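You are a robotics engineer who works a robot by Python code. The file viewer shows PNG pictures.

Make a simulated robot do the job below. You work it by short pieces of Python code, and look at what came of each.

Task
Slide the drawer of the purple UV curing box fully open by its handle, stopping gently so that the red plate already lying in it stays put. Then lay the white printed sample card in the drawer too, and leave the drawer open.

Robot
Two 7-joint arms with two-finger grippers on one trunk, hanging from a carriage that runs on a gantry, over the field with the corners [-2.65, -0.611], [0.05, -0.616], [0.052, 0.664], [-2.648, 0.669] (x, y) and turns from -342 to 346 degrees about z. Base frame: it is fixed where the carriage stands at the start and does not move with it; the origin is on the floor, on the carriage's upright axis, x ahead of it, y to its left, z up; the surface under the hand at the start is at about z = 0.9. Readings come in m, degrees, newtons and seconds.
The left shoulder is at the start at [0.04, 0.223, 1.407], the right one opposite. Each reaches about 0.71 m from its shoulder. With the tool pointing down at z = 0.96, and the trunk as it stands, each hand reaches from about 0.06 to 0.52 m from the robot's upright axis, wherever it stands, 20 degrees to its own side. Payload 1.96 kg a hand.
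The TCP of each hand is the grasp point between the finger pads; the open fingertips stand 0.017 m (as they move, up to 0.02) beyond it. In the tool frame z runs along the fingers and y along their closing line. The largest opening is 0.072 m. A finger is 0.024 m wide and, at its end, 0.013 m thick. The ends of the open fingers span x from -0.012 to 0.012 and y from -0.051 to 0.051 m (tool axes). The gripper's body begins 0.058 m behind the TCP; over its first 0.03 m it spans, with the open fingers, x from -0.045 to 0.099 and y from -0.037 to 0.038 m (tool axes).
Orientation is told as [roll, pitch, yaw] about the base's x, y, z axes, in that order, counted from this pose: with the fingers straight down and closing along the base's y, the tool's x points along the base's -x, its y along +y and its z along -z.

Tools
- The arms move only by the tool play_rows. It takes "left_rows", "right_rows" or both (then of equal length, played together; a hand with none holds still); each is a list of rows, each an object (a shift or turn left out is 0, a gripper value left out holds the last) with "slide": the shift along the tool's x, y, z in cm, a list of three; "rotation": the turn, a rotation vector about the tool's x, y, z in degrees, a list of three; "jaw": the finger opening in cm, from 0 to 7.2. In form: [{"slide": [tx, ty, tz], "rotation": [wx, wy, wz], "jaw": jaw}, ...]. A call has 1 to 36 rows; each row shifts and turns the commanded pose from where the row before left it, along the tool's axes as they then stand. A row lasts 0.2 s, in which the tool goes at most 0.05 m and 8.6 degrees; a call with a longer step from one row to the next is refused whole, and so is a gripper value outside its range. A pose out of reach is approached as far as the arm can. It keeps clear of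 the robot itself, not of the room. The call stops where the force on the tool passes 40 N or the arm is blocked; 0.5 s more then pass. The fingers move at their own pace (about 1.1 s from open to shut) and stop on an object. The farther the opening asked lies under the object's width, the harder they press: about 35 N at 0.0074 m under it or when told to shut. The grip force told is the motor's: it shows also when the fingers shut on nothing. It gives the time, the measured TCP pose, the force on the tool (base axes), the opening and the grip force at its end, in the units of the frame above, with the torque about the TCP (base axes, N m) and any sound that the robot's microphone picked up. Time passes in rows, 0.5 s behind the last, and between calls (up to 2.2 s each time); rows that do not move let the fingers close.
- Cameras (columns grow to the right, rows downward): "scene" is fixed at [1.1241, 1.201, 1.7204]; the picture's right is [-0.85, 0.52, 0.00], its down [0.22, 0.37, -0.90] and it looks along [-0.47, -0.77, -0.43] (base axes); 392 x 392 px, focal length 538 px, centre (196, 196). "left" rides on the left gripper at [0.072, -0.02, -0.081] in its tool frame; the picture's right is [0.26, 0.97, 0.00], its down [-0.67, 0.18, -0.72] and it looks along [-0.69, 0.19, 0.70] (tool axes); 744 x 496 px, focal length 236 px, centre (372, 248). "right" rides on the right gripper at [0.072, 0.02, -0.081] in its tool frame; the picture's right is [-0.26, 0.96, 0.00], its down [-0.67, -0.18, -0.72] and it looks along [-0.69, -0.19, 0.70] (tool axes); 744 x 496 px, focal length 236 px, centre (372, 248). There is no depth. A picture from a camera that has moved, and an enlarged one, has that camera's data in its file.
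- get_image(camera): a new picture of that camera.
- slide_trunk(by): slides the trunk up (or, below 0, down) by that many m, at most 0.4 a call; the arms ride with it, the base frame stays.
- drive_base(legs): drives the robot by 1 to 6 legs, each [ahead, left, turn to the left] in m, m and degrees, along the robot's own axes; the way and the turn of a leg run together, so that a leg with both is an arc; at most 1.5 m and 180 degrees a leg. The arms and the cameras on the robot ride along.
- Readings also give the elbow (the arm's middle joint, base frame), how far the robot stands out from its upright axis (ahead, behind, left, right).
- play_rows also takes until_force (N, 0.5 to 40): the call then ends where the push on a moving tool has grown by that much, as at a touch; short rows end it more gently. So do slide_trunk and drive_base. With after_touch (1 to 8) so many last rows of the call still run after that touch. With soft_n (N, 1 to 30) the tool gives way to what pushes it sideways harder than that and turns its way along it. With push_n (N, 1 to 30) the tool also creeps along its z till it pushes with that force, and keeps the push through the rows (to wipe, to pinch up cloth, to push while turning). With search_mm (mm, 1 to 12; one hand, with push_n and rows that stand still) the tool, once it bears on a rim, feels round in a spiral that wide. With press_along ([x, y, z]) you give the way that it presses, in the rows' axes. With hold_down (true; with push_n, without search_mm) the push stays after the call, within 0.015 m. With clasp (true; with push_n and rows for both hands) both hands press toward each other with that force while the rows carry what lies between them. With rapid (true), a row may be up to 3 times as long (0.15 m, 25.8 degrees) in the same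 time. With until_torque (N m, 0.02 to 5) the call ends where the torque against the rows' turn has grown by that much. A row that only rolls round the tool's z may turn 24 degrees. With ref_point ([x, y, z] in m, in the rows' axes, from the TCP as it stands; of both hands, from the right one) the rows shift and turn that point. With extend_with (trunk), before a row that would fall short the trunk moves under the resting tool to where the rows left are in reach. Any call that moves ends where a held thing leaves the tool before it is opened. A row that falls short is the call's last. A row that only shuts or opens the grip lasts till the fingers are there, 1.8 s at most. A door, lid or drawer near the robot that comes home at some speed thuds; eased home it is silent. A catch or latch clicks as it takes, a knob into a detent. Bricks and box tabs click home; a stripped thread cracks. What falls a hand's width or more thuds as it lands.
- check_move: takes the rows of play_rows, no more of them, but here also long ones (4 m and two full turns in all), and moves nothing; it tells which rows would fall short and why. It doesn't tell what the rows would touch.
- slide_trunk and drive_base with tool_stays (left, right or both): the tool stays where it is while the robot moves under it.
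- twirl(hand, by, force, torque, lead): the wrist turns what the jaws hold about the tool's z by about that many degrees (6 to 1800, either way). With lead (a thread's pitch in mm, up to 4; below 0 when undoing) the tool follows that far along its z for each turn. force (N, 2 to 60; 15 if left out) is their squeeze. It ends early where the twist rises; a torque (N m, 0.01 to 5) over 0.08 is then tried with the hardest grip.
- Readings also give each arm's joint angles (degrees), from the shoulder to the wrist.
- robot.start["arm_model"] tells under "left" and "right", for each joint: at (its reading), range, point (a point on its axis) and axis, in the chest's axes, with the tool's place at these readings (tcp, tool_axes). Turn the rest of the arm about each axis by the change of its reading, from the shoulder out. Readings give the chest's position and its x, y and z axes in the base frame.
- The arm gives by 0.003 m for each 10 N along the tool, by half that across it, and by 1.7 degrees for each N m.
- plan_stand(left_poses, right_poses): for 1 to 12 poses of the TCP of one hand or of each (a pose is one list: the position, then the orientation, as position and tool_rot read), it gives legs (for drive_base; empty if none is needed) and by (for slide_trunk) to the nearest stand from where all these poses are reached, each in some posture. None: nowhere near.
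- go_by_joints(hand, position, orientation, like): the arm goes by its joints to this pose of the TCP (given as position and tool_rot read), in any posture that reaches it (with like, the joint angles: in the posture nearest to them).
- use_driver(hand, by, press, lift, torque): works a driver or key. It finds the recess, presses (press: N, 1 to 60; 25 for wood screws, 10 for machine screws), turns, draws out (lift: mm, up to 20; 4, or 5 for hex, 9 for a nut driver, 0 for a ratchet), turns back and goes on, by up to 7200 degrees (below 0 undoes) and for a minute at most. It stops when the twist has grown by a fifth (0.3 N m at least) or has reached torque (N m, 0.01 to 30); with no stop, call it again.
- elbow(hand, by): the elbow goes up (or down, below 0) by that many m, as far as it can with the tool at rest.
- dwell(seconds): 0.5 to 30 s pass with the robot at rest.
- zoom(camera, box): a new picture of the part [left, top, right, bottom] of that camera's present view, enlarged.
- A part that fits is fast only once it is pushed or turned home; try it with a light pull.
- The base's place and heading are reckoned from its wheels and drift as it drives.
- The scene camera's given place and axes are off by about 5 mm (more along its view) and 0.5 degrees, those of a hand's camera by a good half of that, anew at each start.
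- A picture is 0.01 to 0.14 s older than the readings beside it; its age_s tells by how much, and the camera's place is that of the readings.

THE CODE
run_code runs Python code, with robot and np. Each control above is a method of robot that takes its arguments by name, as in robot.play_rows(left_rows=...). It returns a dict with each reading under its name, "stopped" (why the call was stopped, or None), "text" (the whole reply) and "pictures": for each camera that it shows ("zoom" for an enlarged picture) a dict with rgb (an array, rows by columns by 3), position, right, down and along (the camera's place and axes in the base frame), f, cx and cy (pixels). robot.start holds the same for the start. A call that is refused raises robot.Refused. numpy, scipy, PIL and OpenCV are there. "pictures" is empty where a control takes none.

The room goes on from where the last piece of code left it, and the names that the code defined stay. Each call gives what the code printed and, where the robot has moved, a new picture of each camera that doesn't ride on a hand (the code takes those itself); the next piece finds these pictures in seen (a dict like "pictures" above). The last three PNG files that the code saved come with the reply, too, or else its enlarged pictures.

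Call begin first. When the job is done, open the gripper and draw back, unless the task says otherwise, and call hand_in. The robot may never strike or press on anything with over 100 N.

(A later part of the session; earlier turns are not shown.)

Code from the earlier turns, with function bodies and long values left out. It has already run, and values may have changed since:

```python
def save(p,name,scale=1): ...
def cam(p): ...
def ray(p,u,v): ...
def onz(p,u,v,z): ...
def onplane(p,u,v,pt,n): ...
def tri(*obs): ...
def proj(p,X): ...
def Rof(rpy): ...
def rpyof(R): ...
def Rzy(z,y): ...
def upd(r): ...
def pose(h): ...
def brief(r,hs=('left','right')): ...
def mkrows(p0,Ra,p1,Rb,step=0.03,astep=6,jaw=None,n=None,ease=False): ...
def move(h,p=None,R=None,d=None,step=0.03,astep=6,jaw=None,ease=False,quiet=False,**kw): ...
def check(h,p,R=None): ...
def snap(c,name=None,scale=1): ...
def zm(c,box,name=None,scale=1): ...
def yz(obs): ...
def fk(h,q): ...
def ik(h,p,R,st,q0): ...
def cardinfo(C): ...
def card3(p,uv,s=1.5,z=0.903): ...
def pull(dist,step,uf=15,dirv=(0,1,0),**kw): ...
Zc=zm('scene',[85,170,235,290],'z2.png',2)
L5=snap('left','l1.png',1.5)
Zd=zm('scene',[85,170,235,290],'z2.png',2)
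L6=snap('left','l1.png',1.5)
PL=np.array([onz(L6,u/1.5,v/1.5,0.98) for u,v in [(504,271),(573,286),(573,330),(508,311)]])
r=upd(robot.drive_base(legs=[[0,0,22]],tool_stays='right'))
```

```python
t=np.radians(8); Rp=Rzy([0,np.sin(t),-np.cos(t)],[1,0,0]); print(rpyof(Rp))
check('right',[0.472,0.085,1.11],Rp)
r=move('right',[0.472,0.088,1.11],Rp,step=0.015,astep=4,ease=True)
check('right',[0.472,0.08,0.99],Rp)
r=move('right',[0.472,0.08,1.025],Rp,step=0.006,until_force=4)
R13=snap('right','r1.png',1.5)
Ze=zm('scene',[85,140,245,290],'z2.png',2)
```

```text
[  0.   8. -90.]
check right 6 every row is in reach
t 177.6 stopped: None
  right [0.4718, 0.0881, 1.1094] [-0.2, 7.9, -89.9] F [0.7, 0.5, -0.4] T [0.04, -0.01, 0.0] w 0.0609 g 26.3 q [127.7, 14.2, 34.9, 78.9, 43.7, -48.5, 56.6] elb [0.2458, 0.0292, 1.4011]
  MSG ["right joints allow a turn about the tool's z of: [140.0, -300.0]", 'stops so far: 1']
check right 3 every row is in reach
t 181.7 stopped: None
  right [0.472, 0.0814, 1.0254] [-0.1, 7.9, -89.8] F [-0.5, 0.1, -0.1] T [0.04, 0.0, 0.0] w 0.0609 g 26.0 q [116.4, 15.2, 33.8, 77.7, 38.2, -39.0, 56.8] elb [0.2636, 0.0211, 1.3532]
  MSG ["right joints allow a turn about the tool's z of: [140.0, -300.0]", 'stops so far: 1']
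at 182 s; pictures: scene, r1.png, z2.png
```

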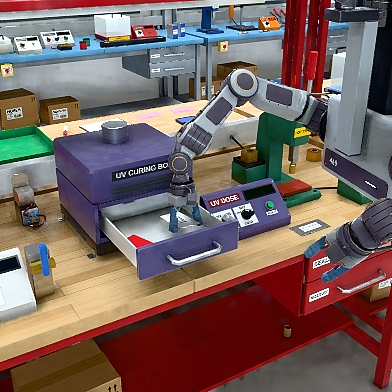

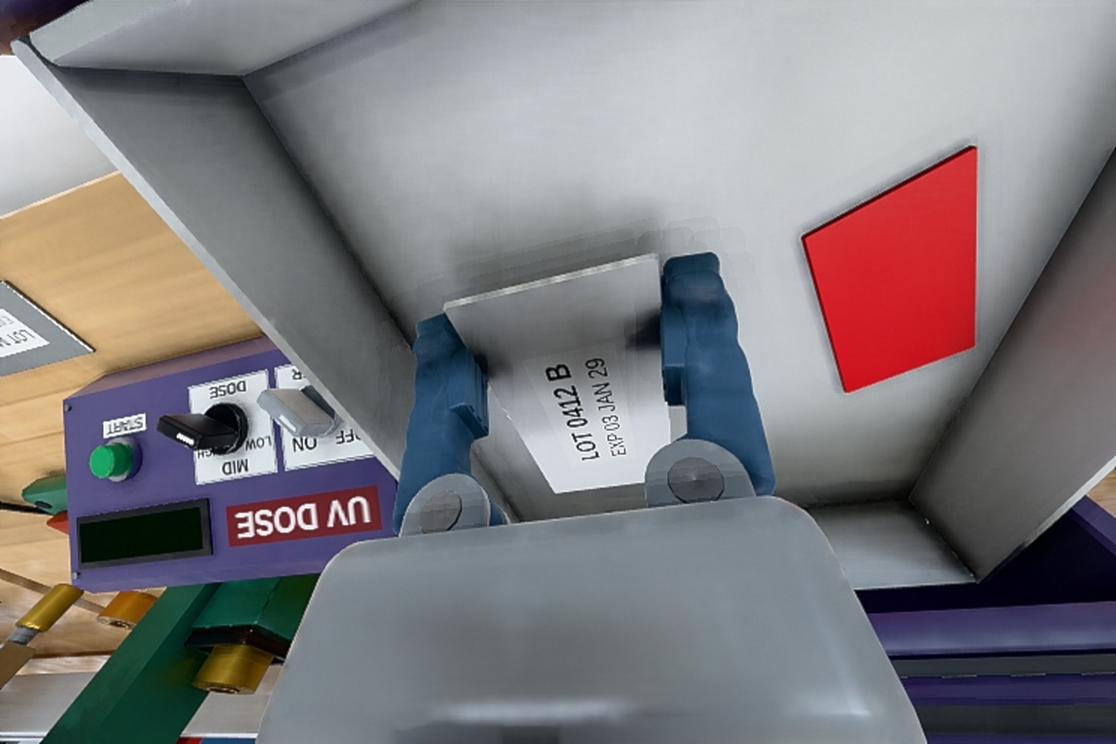

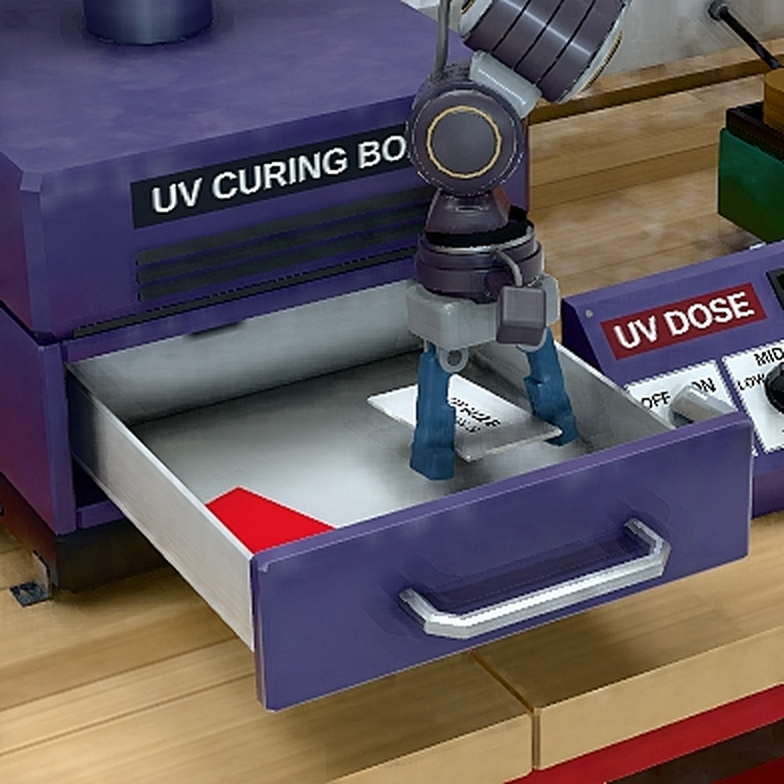

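```python
print(tri((R13,845/1.5,392/1.5),(L6,504/1.5,271/1.5),(Zd,127,207)),tri((R13,803/1.5,237/1.5),(L6,573/1.5,286/1.5)))
r=move('right',[0.472,0.078,1.006],Rp,step=0.003,until_force=3)
if not r['stopped']:
    r=move('right',d=[0,0,-0.018],step=0.0008,until_force=2.5)
R14=snap('right','r1.png',1.5)
Ze=zm('scene',[135,175,225,255],'z2.png',2)
```

```text
(array([ 0.5902, -0.0052,  0.982 ]), [0.0028, 0.0023, 0.0007]) (array([0.5809, 0.0628, 0.9458]), [0.0013, 0.0013])
t 183.6 stopped: None
  right [0.472, 0.0782, 1.0052] [0.3, 8.4, -90.2] F [-0.6, 0.6, -0.2] T [-0.02, 0.0, 0.03] w 0.0609 g 26.4 q [113.3, 15.8, 33.5, 76.6, 36.6, -37.0, 56.7] elb [0.2661, 0.0199, 1.3398]
  MSG ["right joints allow a turn about the tool's z of: [140.0, -300.0]", 'stops so far: 1']
t 186.5 stopped: stopped in row 12 (right hand): the force on the tool changed by as much as was asked; the commanded pose now lies on the row's line, as far along as the tool got
  right [0.4721, 0.0775, 0.9975] [0.2, 8.4, -90.2] F [0.0, -0.8, 0.7] T [0.02, 0.04, -0.02] w 0.0609 g 26.2 q [112.4, 15.7, 33.4, 76.0, 36.2, -36.7, 56.6] elb [0.2681, 0.0141, 1.3349]
  MSG ["right joints allow a turn about the tool's z of: [140.0, -300.0]", 'stops so far: 1', "stopped in row 12 (right hand): the force on the tool changed by as much as was asked; the commanded pose now lies on the row's line, as far along as the tool got"]
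at 187 s; pictures: scene, r1.png, z2.png
```

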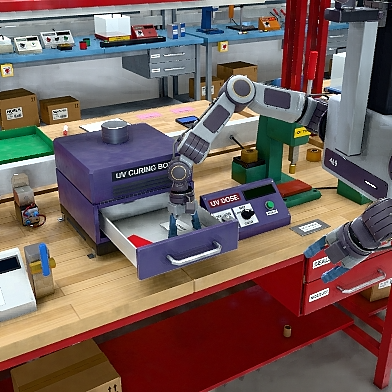

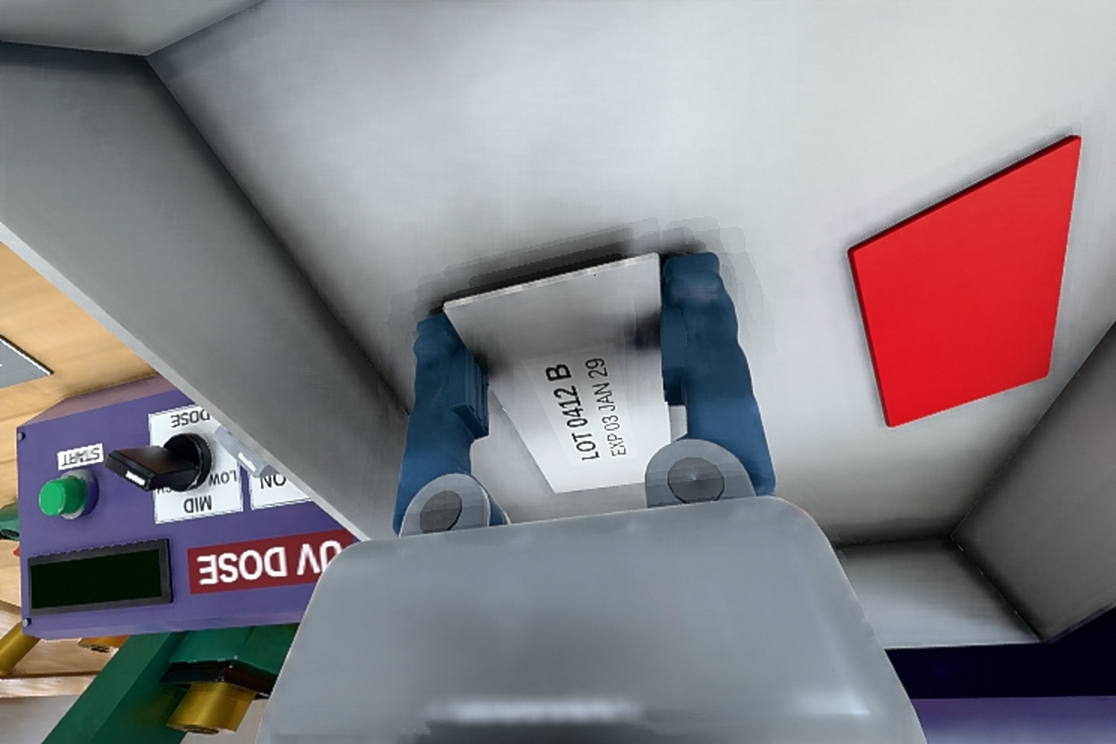

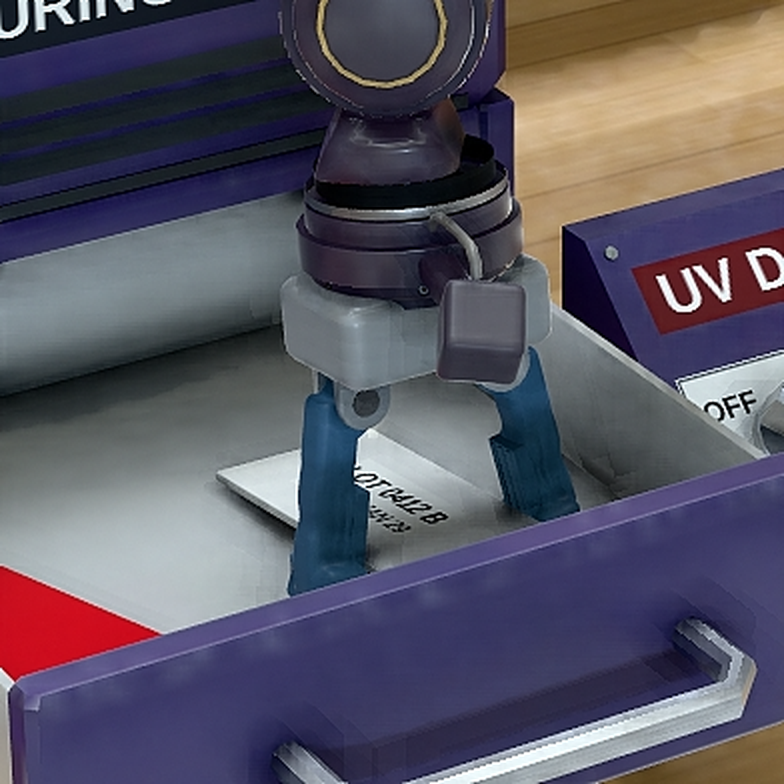

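```python
r=upd(robot.play_rows(right_rows=[{'jaw':5.8}]*3+[{'jaw':6.15}]*4+[{'jaw':6.5}]*3+[{'jaw':7.2}]*3)); brief(r,('right',))
R15=snap('right','r1.png',1.5)
Ze=zm('scene',[135,175,225,255],'z2.png',2)
```

```text
t 189.5 stopped: None
  right [0.4721, 0.0774, 0.9974] [0.2, 8.5, -90.2] F [-0.6, -0.7, -0.2] T [0.02, 0.0, 0.0] w 0.0721 g 0.1 q [112.4, 15.7, 33.4, 76.0, 36.1, -36.7, 56.6] elb [0.2681, 0.0141, 1.3349]
  MSG ["right joints allow a turn about the tool's z of: [140.0, -300.0]", 'stops so far: 1']
at 190 s; pictures: scene, r1.png, z2.png
```

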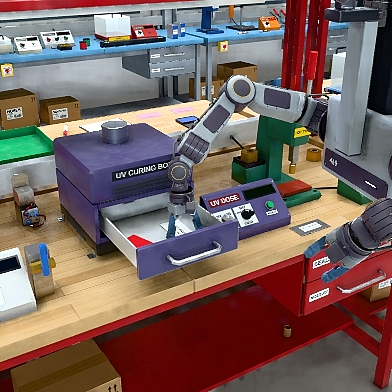

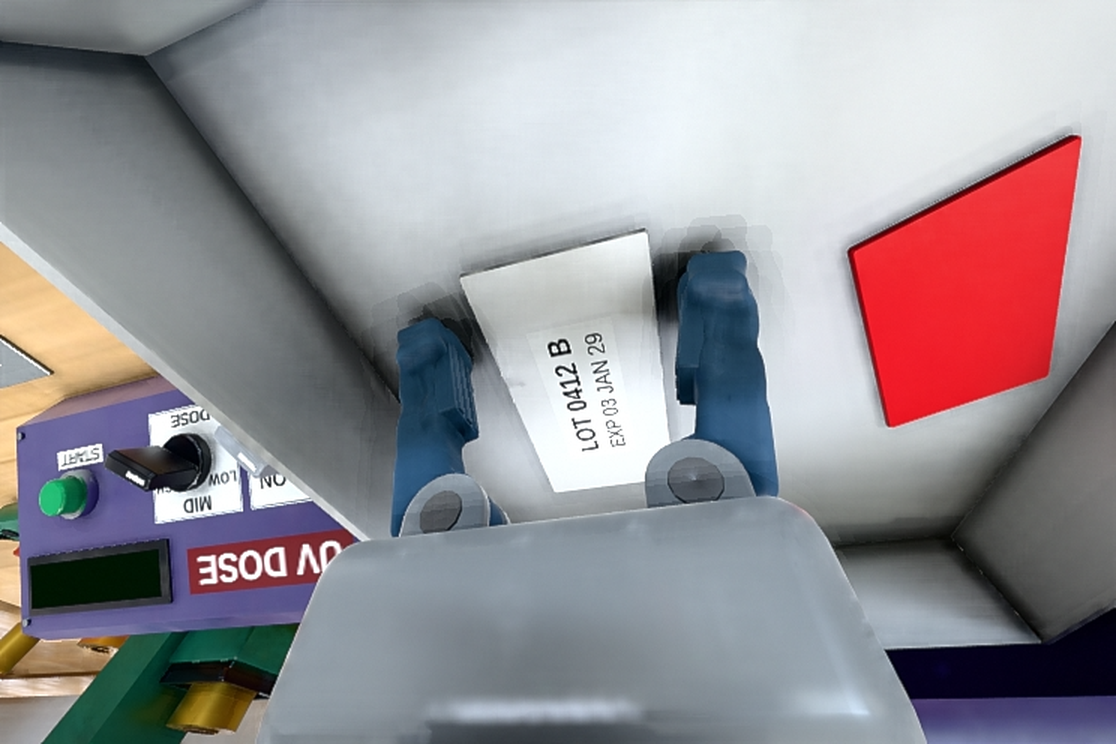

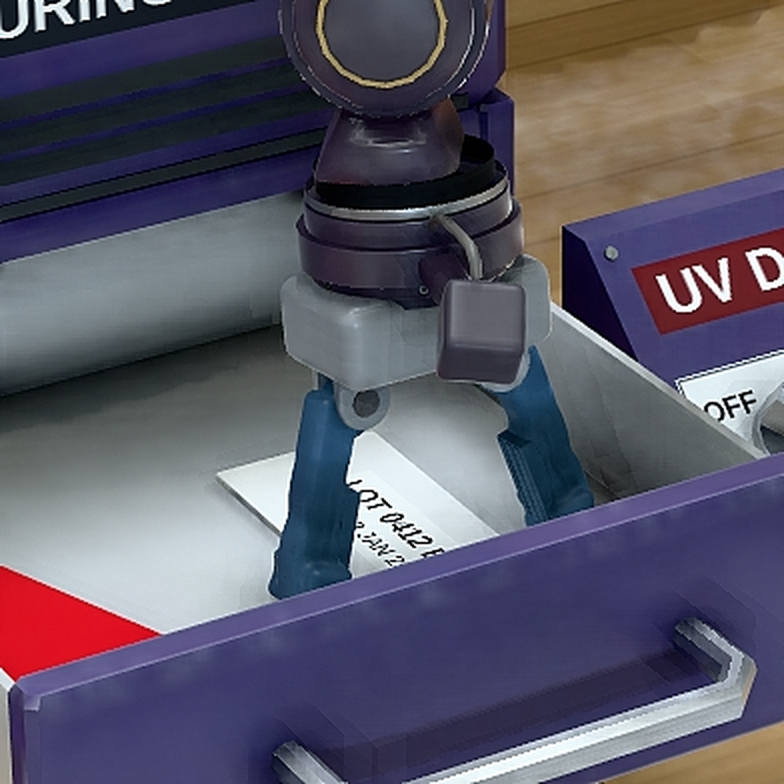

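```python
r=move('right',d=[0,0,0.03],step=0.005)
r=move('right',[0.472,0.10,1.16],[0,0,-90],step=0.015,ease=True)
R16=snap('right','r1.png',1.5)
r=move('right',[0.33,0.20,1.19],[0,0,-70],step=0.02,ease=True)
r=upd(robot.dwell(seconds=2)); brief(r)
Zf=zm('scene',[85,170,235,290],'z1.png',2)
Zg=zm('scene',[170,130,350,290],'z2.png',2)
import cv2
def shift(A,B,box):
    a=cv2.cvtColor(A['rgb'],cv2.COLOR_RGB2GRAY).astype(np.float32)[box[1]:box[3],box[0]:box[2]];b=cv2.cvtColor(B['rgb'],cv2.COLOR_RGB2GRAY).astype(np.float32)[box[1]:box[3],box[0]:box[2]]
    return np.round(cv2.phaseCorrelate(a,b)[0],2)
print('drawer corner shift px vs. at the stop',shift(Zc,Zf,(110,230,250,340)),'plate',shift(Zc,Zf,(100,195,170,235)))
```

```text
t 191.1 stopped: None
  right [0.473, 0.0759, 1.0277] [0.3, 8.5, -90.2] F [-0.6, -0.4, 0.0] T [0.01, 0.0, -0.01] w 0.0721 g 0.0 q [116.8, 16.1, 33.7, 77.8, 38.0, -39.2, 56.7] elb [0.2623, 0.0145, 1.354]
  MSG ["right joints allow a turn about the tool's z of: [140.0, -300.0]", 'stops so far: 1']
t 194.7 stopped: None
  right [0.47, 0.102, 1.1603] [-0.2, -0.1, -90.1] F [-0.2, 0.6, -0.2] T [-0.04, -0.01, -0.02] w 0.0721 g 0.1 q [134.9, 5.5, 33.1, 76.8, 49.5, -54.3, 57.0] elb [0.2362, 0.0677, 1.4272]
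  MSG ["right joints allow a turn about the tool's z of: [130.0, -300.0]", 'stops so far: 1']
t 197.8 stopped: None
  right [0.3305, 0.1998, 1.1897] [0.3, -0.3, -70.0] F [0.1, 0.0, 0.4] T [-0.01, -0.01, 0.02] w 0.0721 g 0.1 q [152.5, 15.2, 55.5, 117.2, 48.6, -46.5, 69.8] elb [0.1629, 0.0498, 1.482]
  MSG ["right joints allow a turn about the tool's z of: [110.0, -250.0]", 'stops so far: 1']
t 199.8 stopped: None
  left [0.4461, 0.5667, 1.1511] [-39.5, 0.0, 12.1] F [-0.1, -0.1, -0.3] T [-0.01, 0.03, -0.01] w 0.0382 g 0.2 q [162.6, 25.3, -33.1, 117.3, -36.8, -39.5, 7.0] elb [0.2398, 0.6603, 1.4731]
  right [0.3302, 0.1996, 1.1898] [0.2, -0.2, -70.0] F [0.5, 0.0, -0.1] T [-0.02, -0.04, -0.02] w 0.0721 g 0.0 q [152.5, 15.2, 55.5, 117.2, 48.6, -46.5, 69.8] elb [0.1604, 0.0457, 1.4807]
  MSG ['stops so far: 1']
drawer corner shift px vs. at the stop [-0.02  0.03] plate [-0.05 -0.01]
at 200 s; pictures: scene, r1.png, z1.png, z2.png
```

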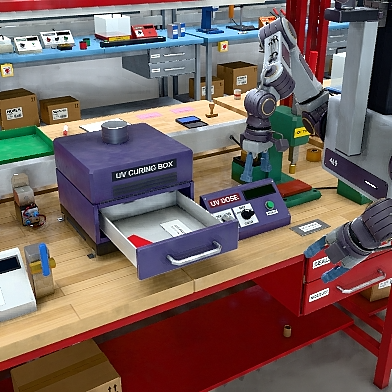

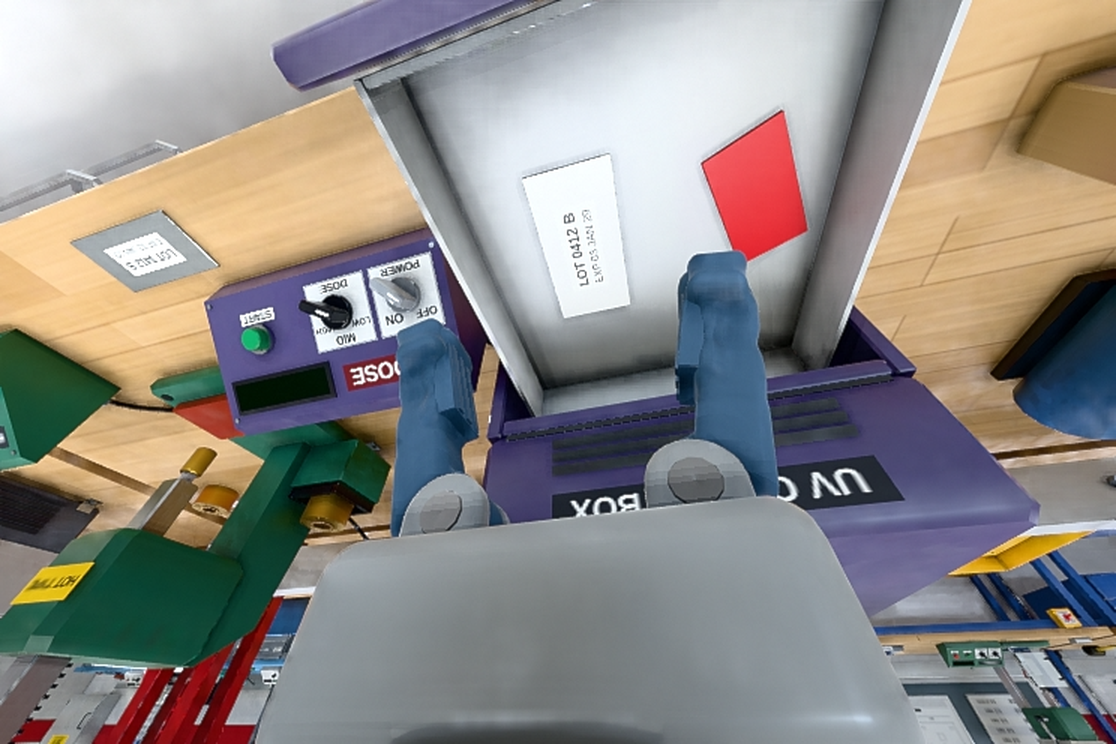

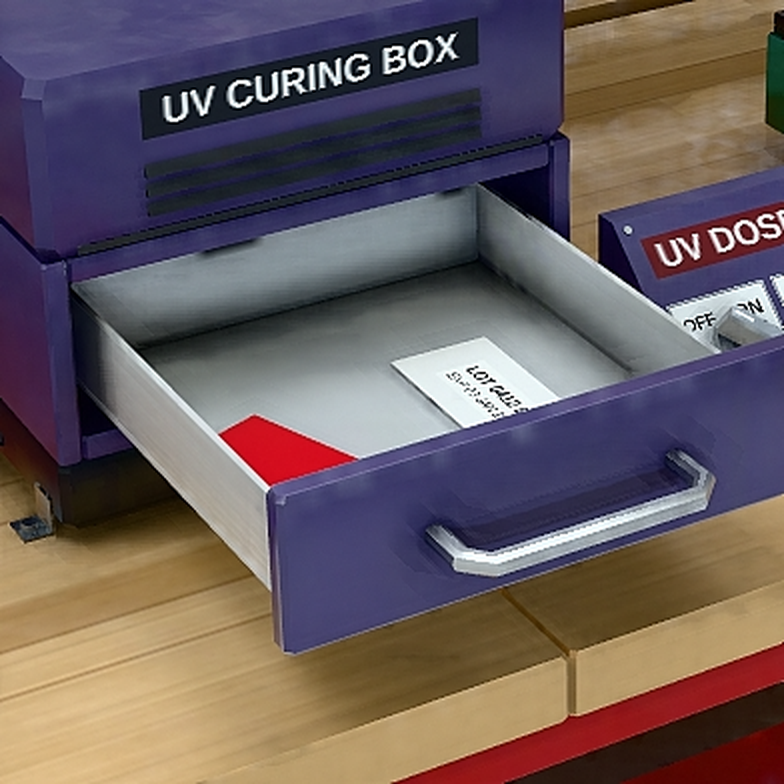

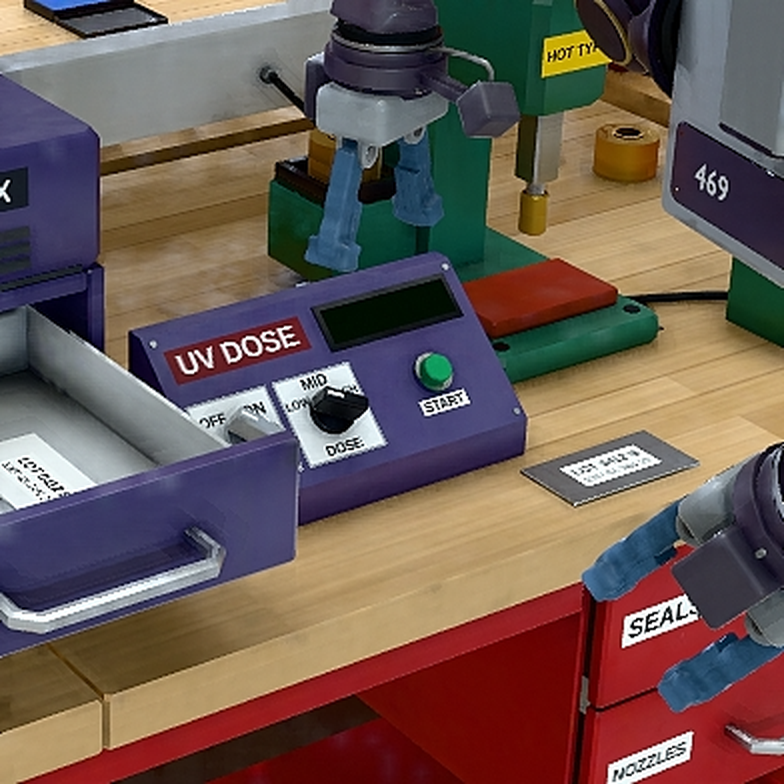

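```python
r=upd(robot.play_rows(left_rows=[{'jaw':7.2}]*3)); brief(r)
```

```text
t 201.2 stopped: None
  left [0.446, 0.5667, 1.1511] [-39.5, 0.0, 12.1] F [-0.1, -0.7, -0.7] T [0.01, 0.01, 0.02] w 0.0718 g 0.1 q [162.6, 25.3, -33.1, 117.3, -36.8, -39.5, 7.0] elb [0.2398, 0.6603, 1.4731]
  right [0.3302, 0.1996, 1.1898] [0.2, -0.2, -70.0] F [-0.1, -0.2, -0.2] T [-0.01, -0.03, 0.0] w 0.0721 g 0.0 q [152.5, 15.2, 55.5, 117.2, 48.6, -46.5, 69.8] elb [0.1604, 0.0457, 1.4807]
  MSG ["left joints allow a turn about the tool's z of: [190.0, -170.0]", 'stops so far: 1']
at 201 s; pictures: scene
```

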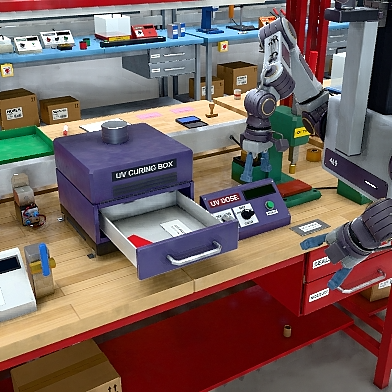

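Request:
hand_in()

```text
Handed in.
```

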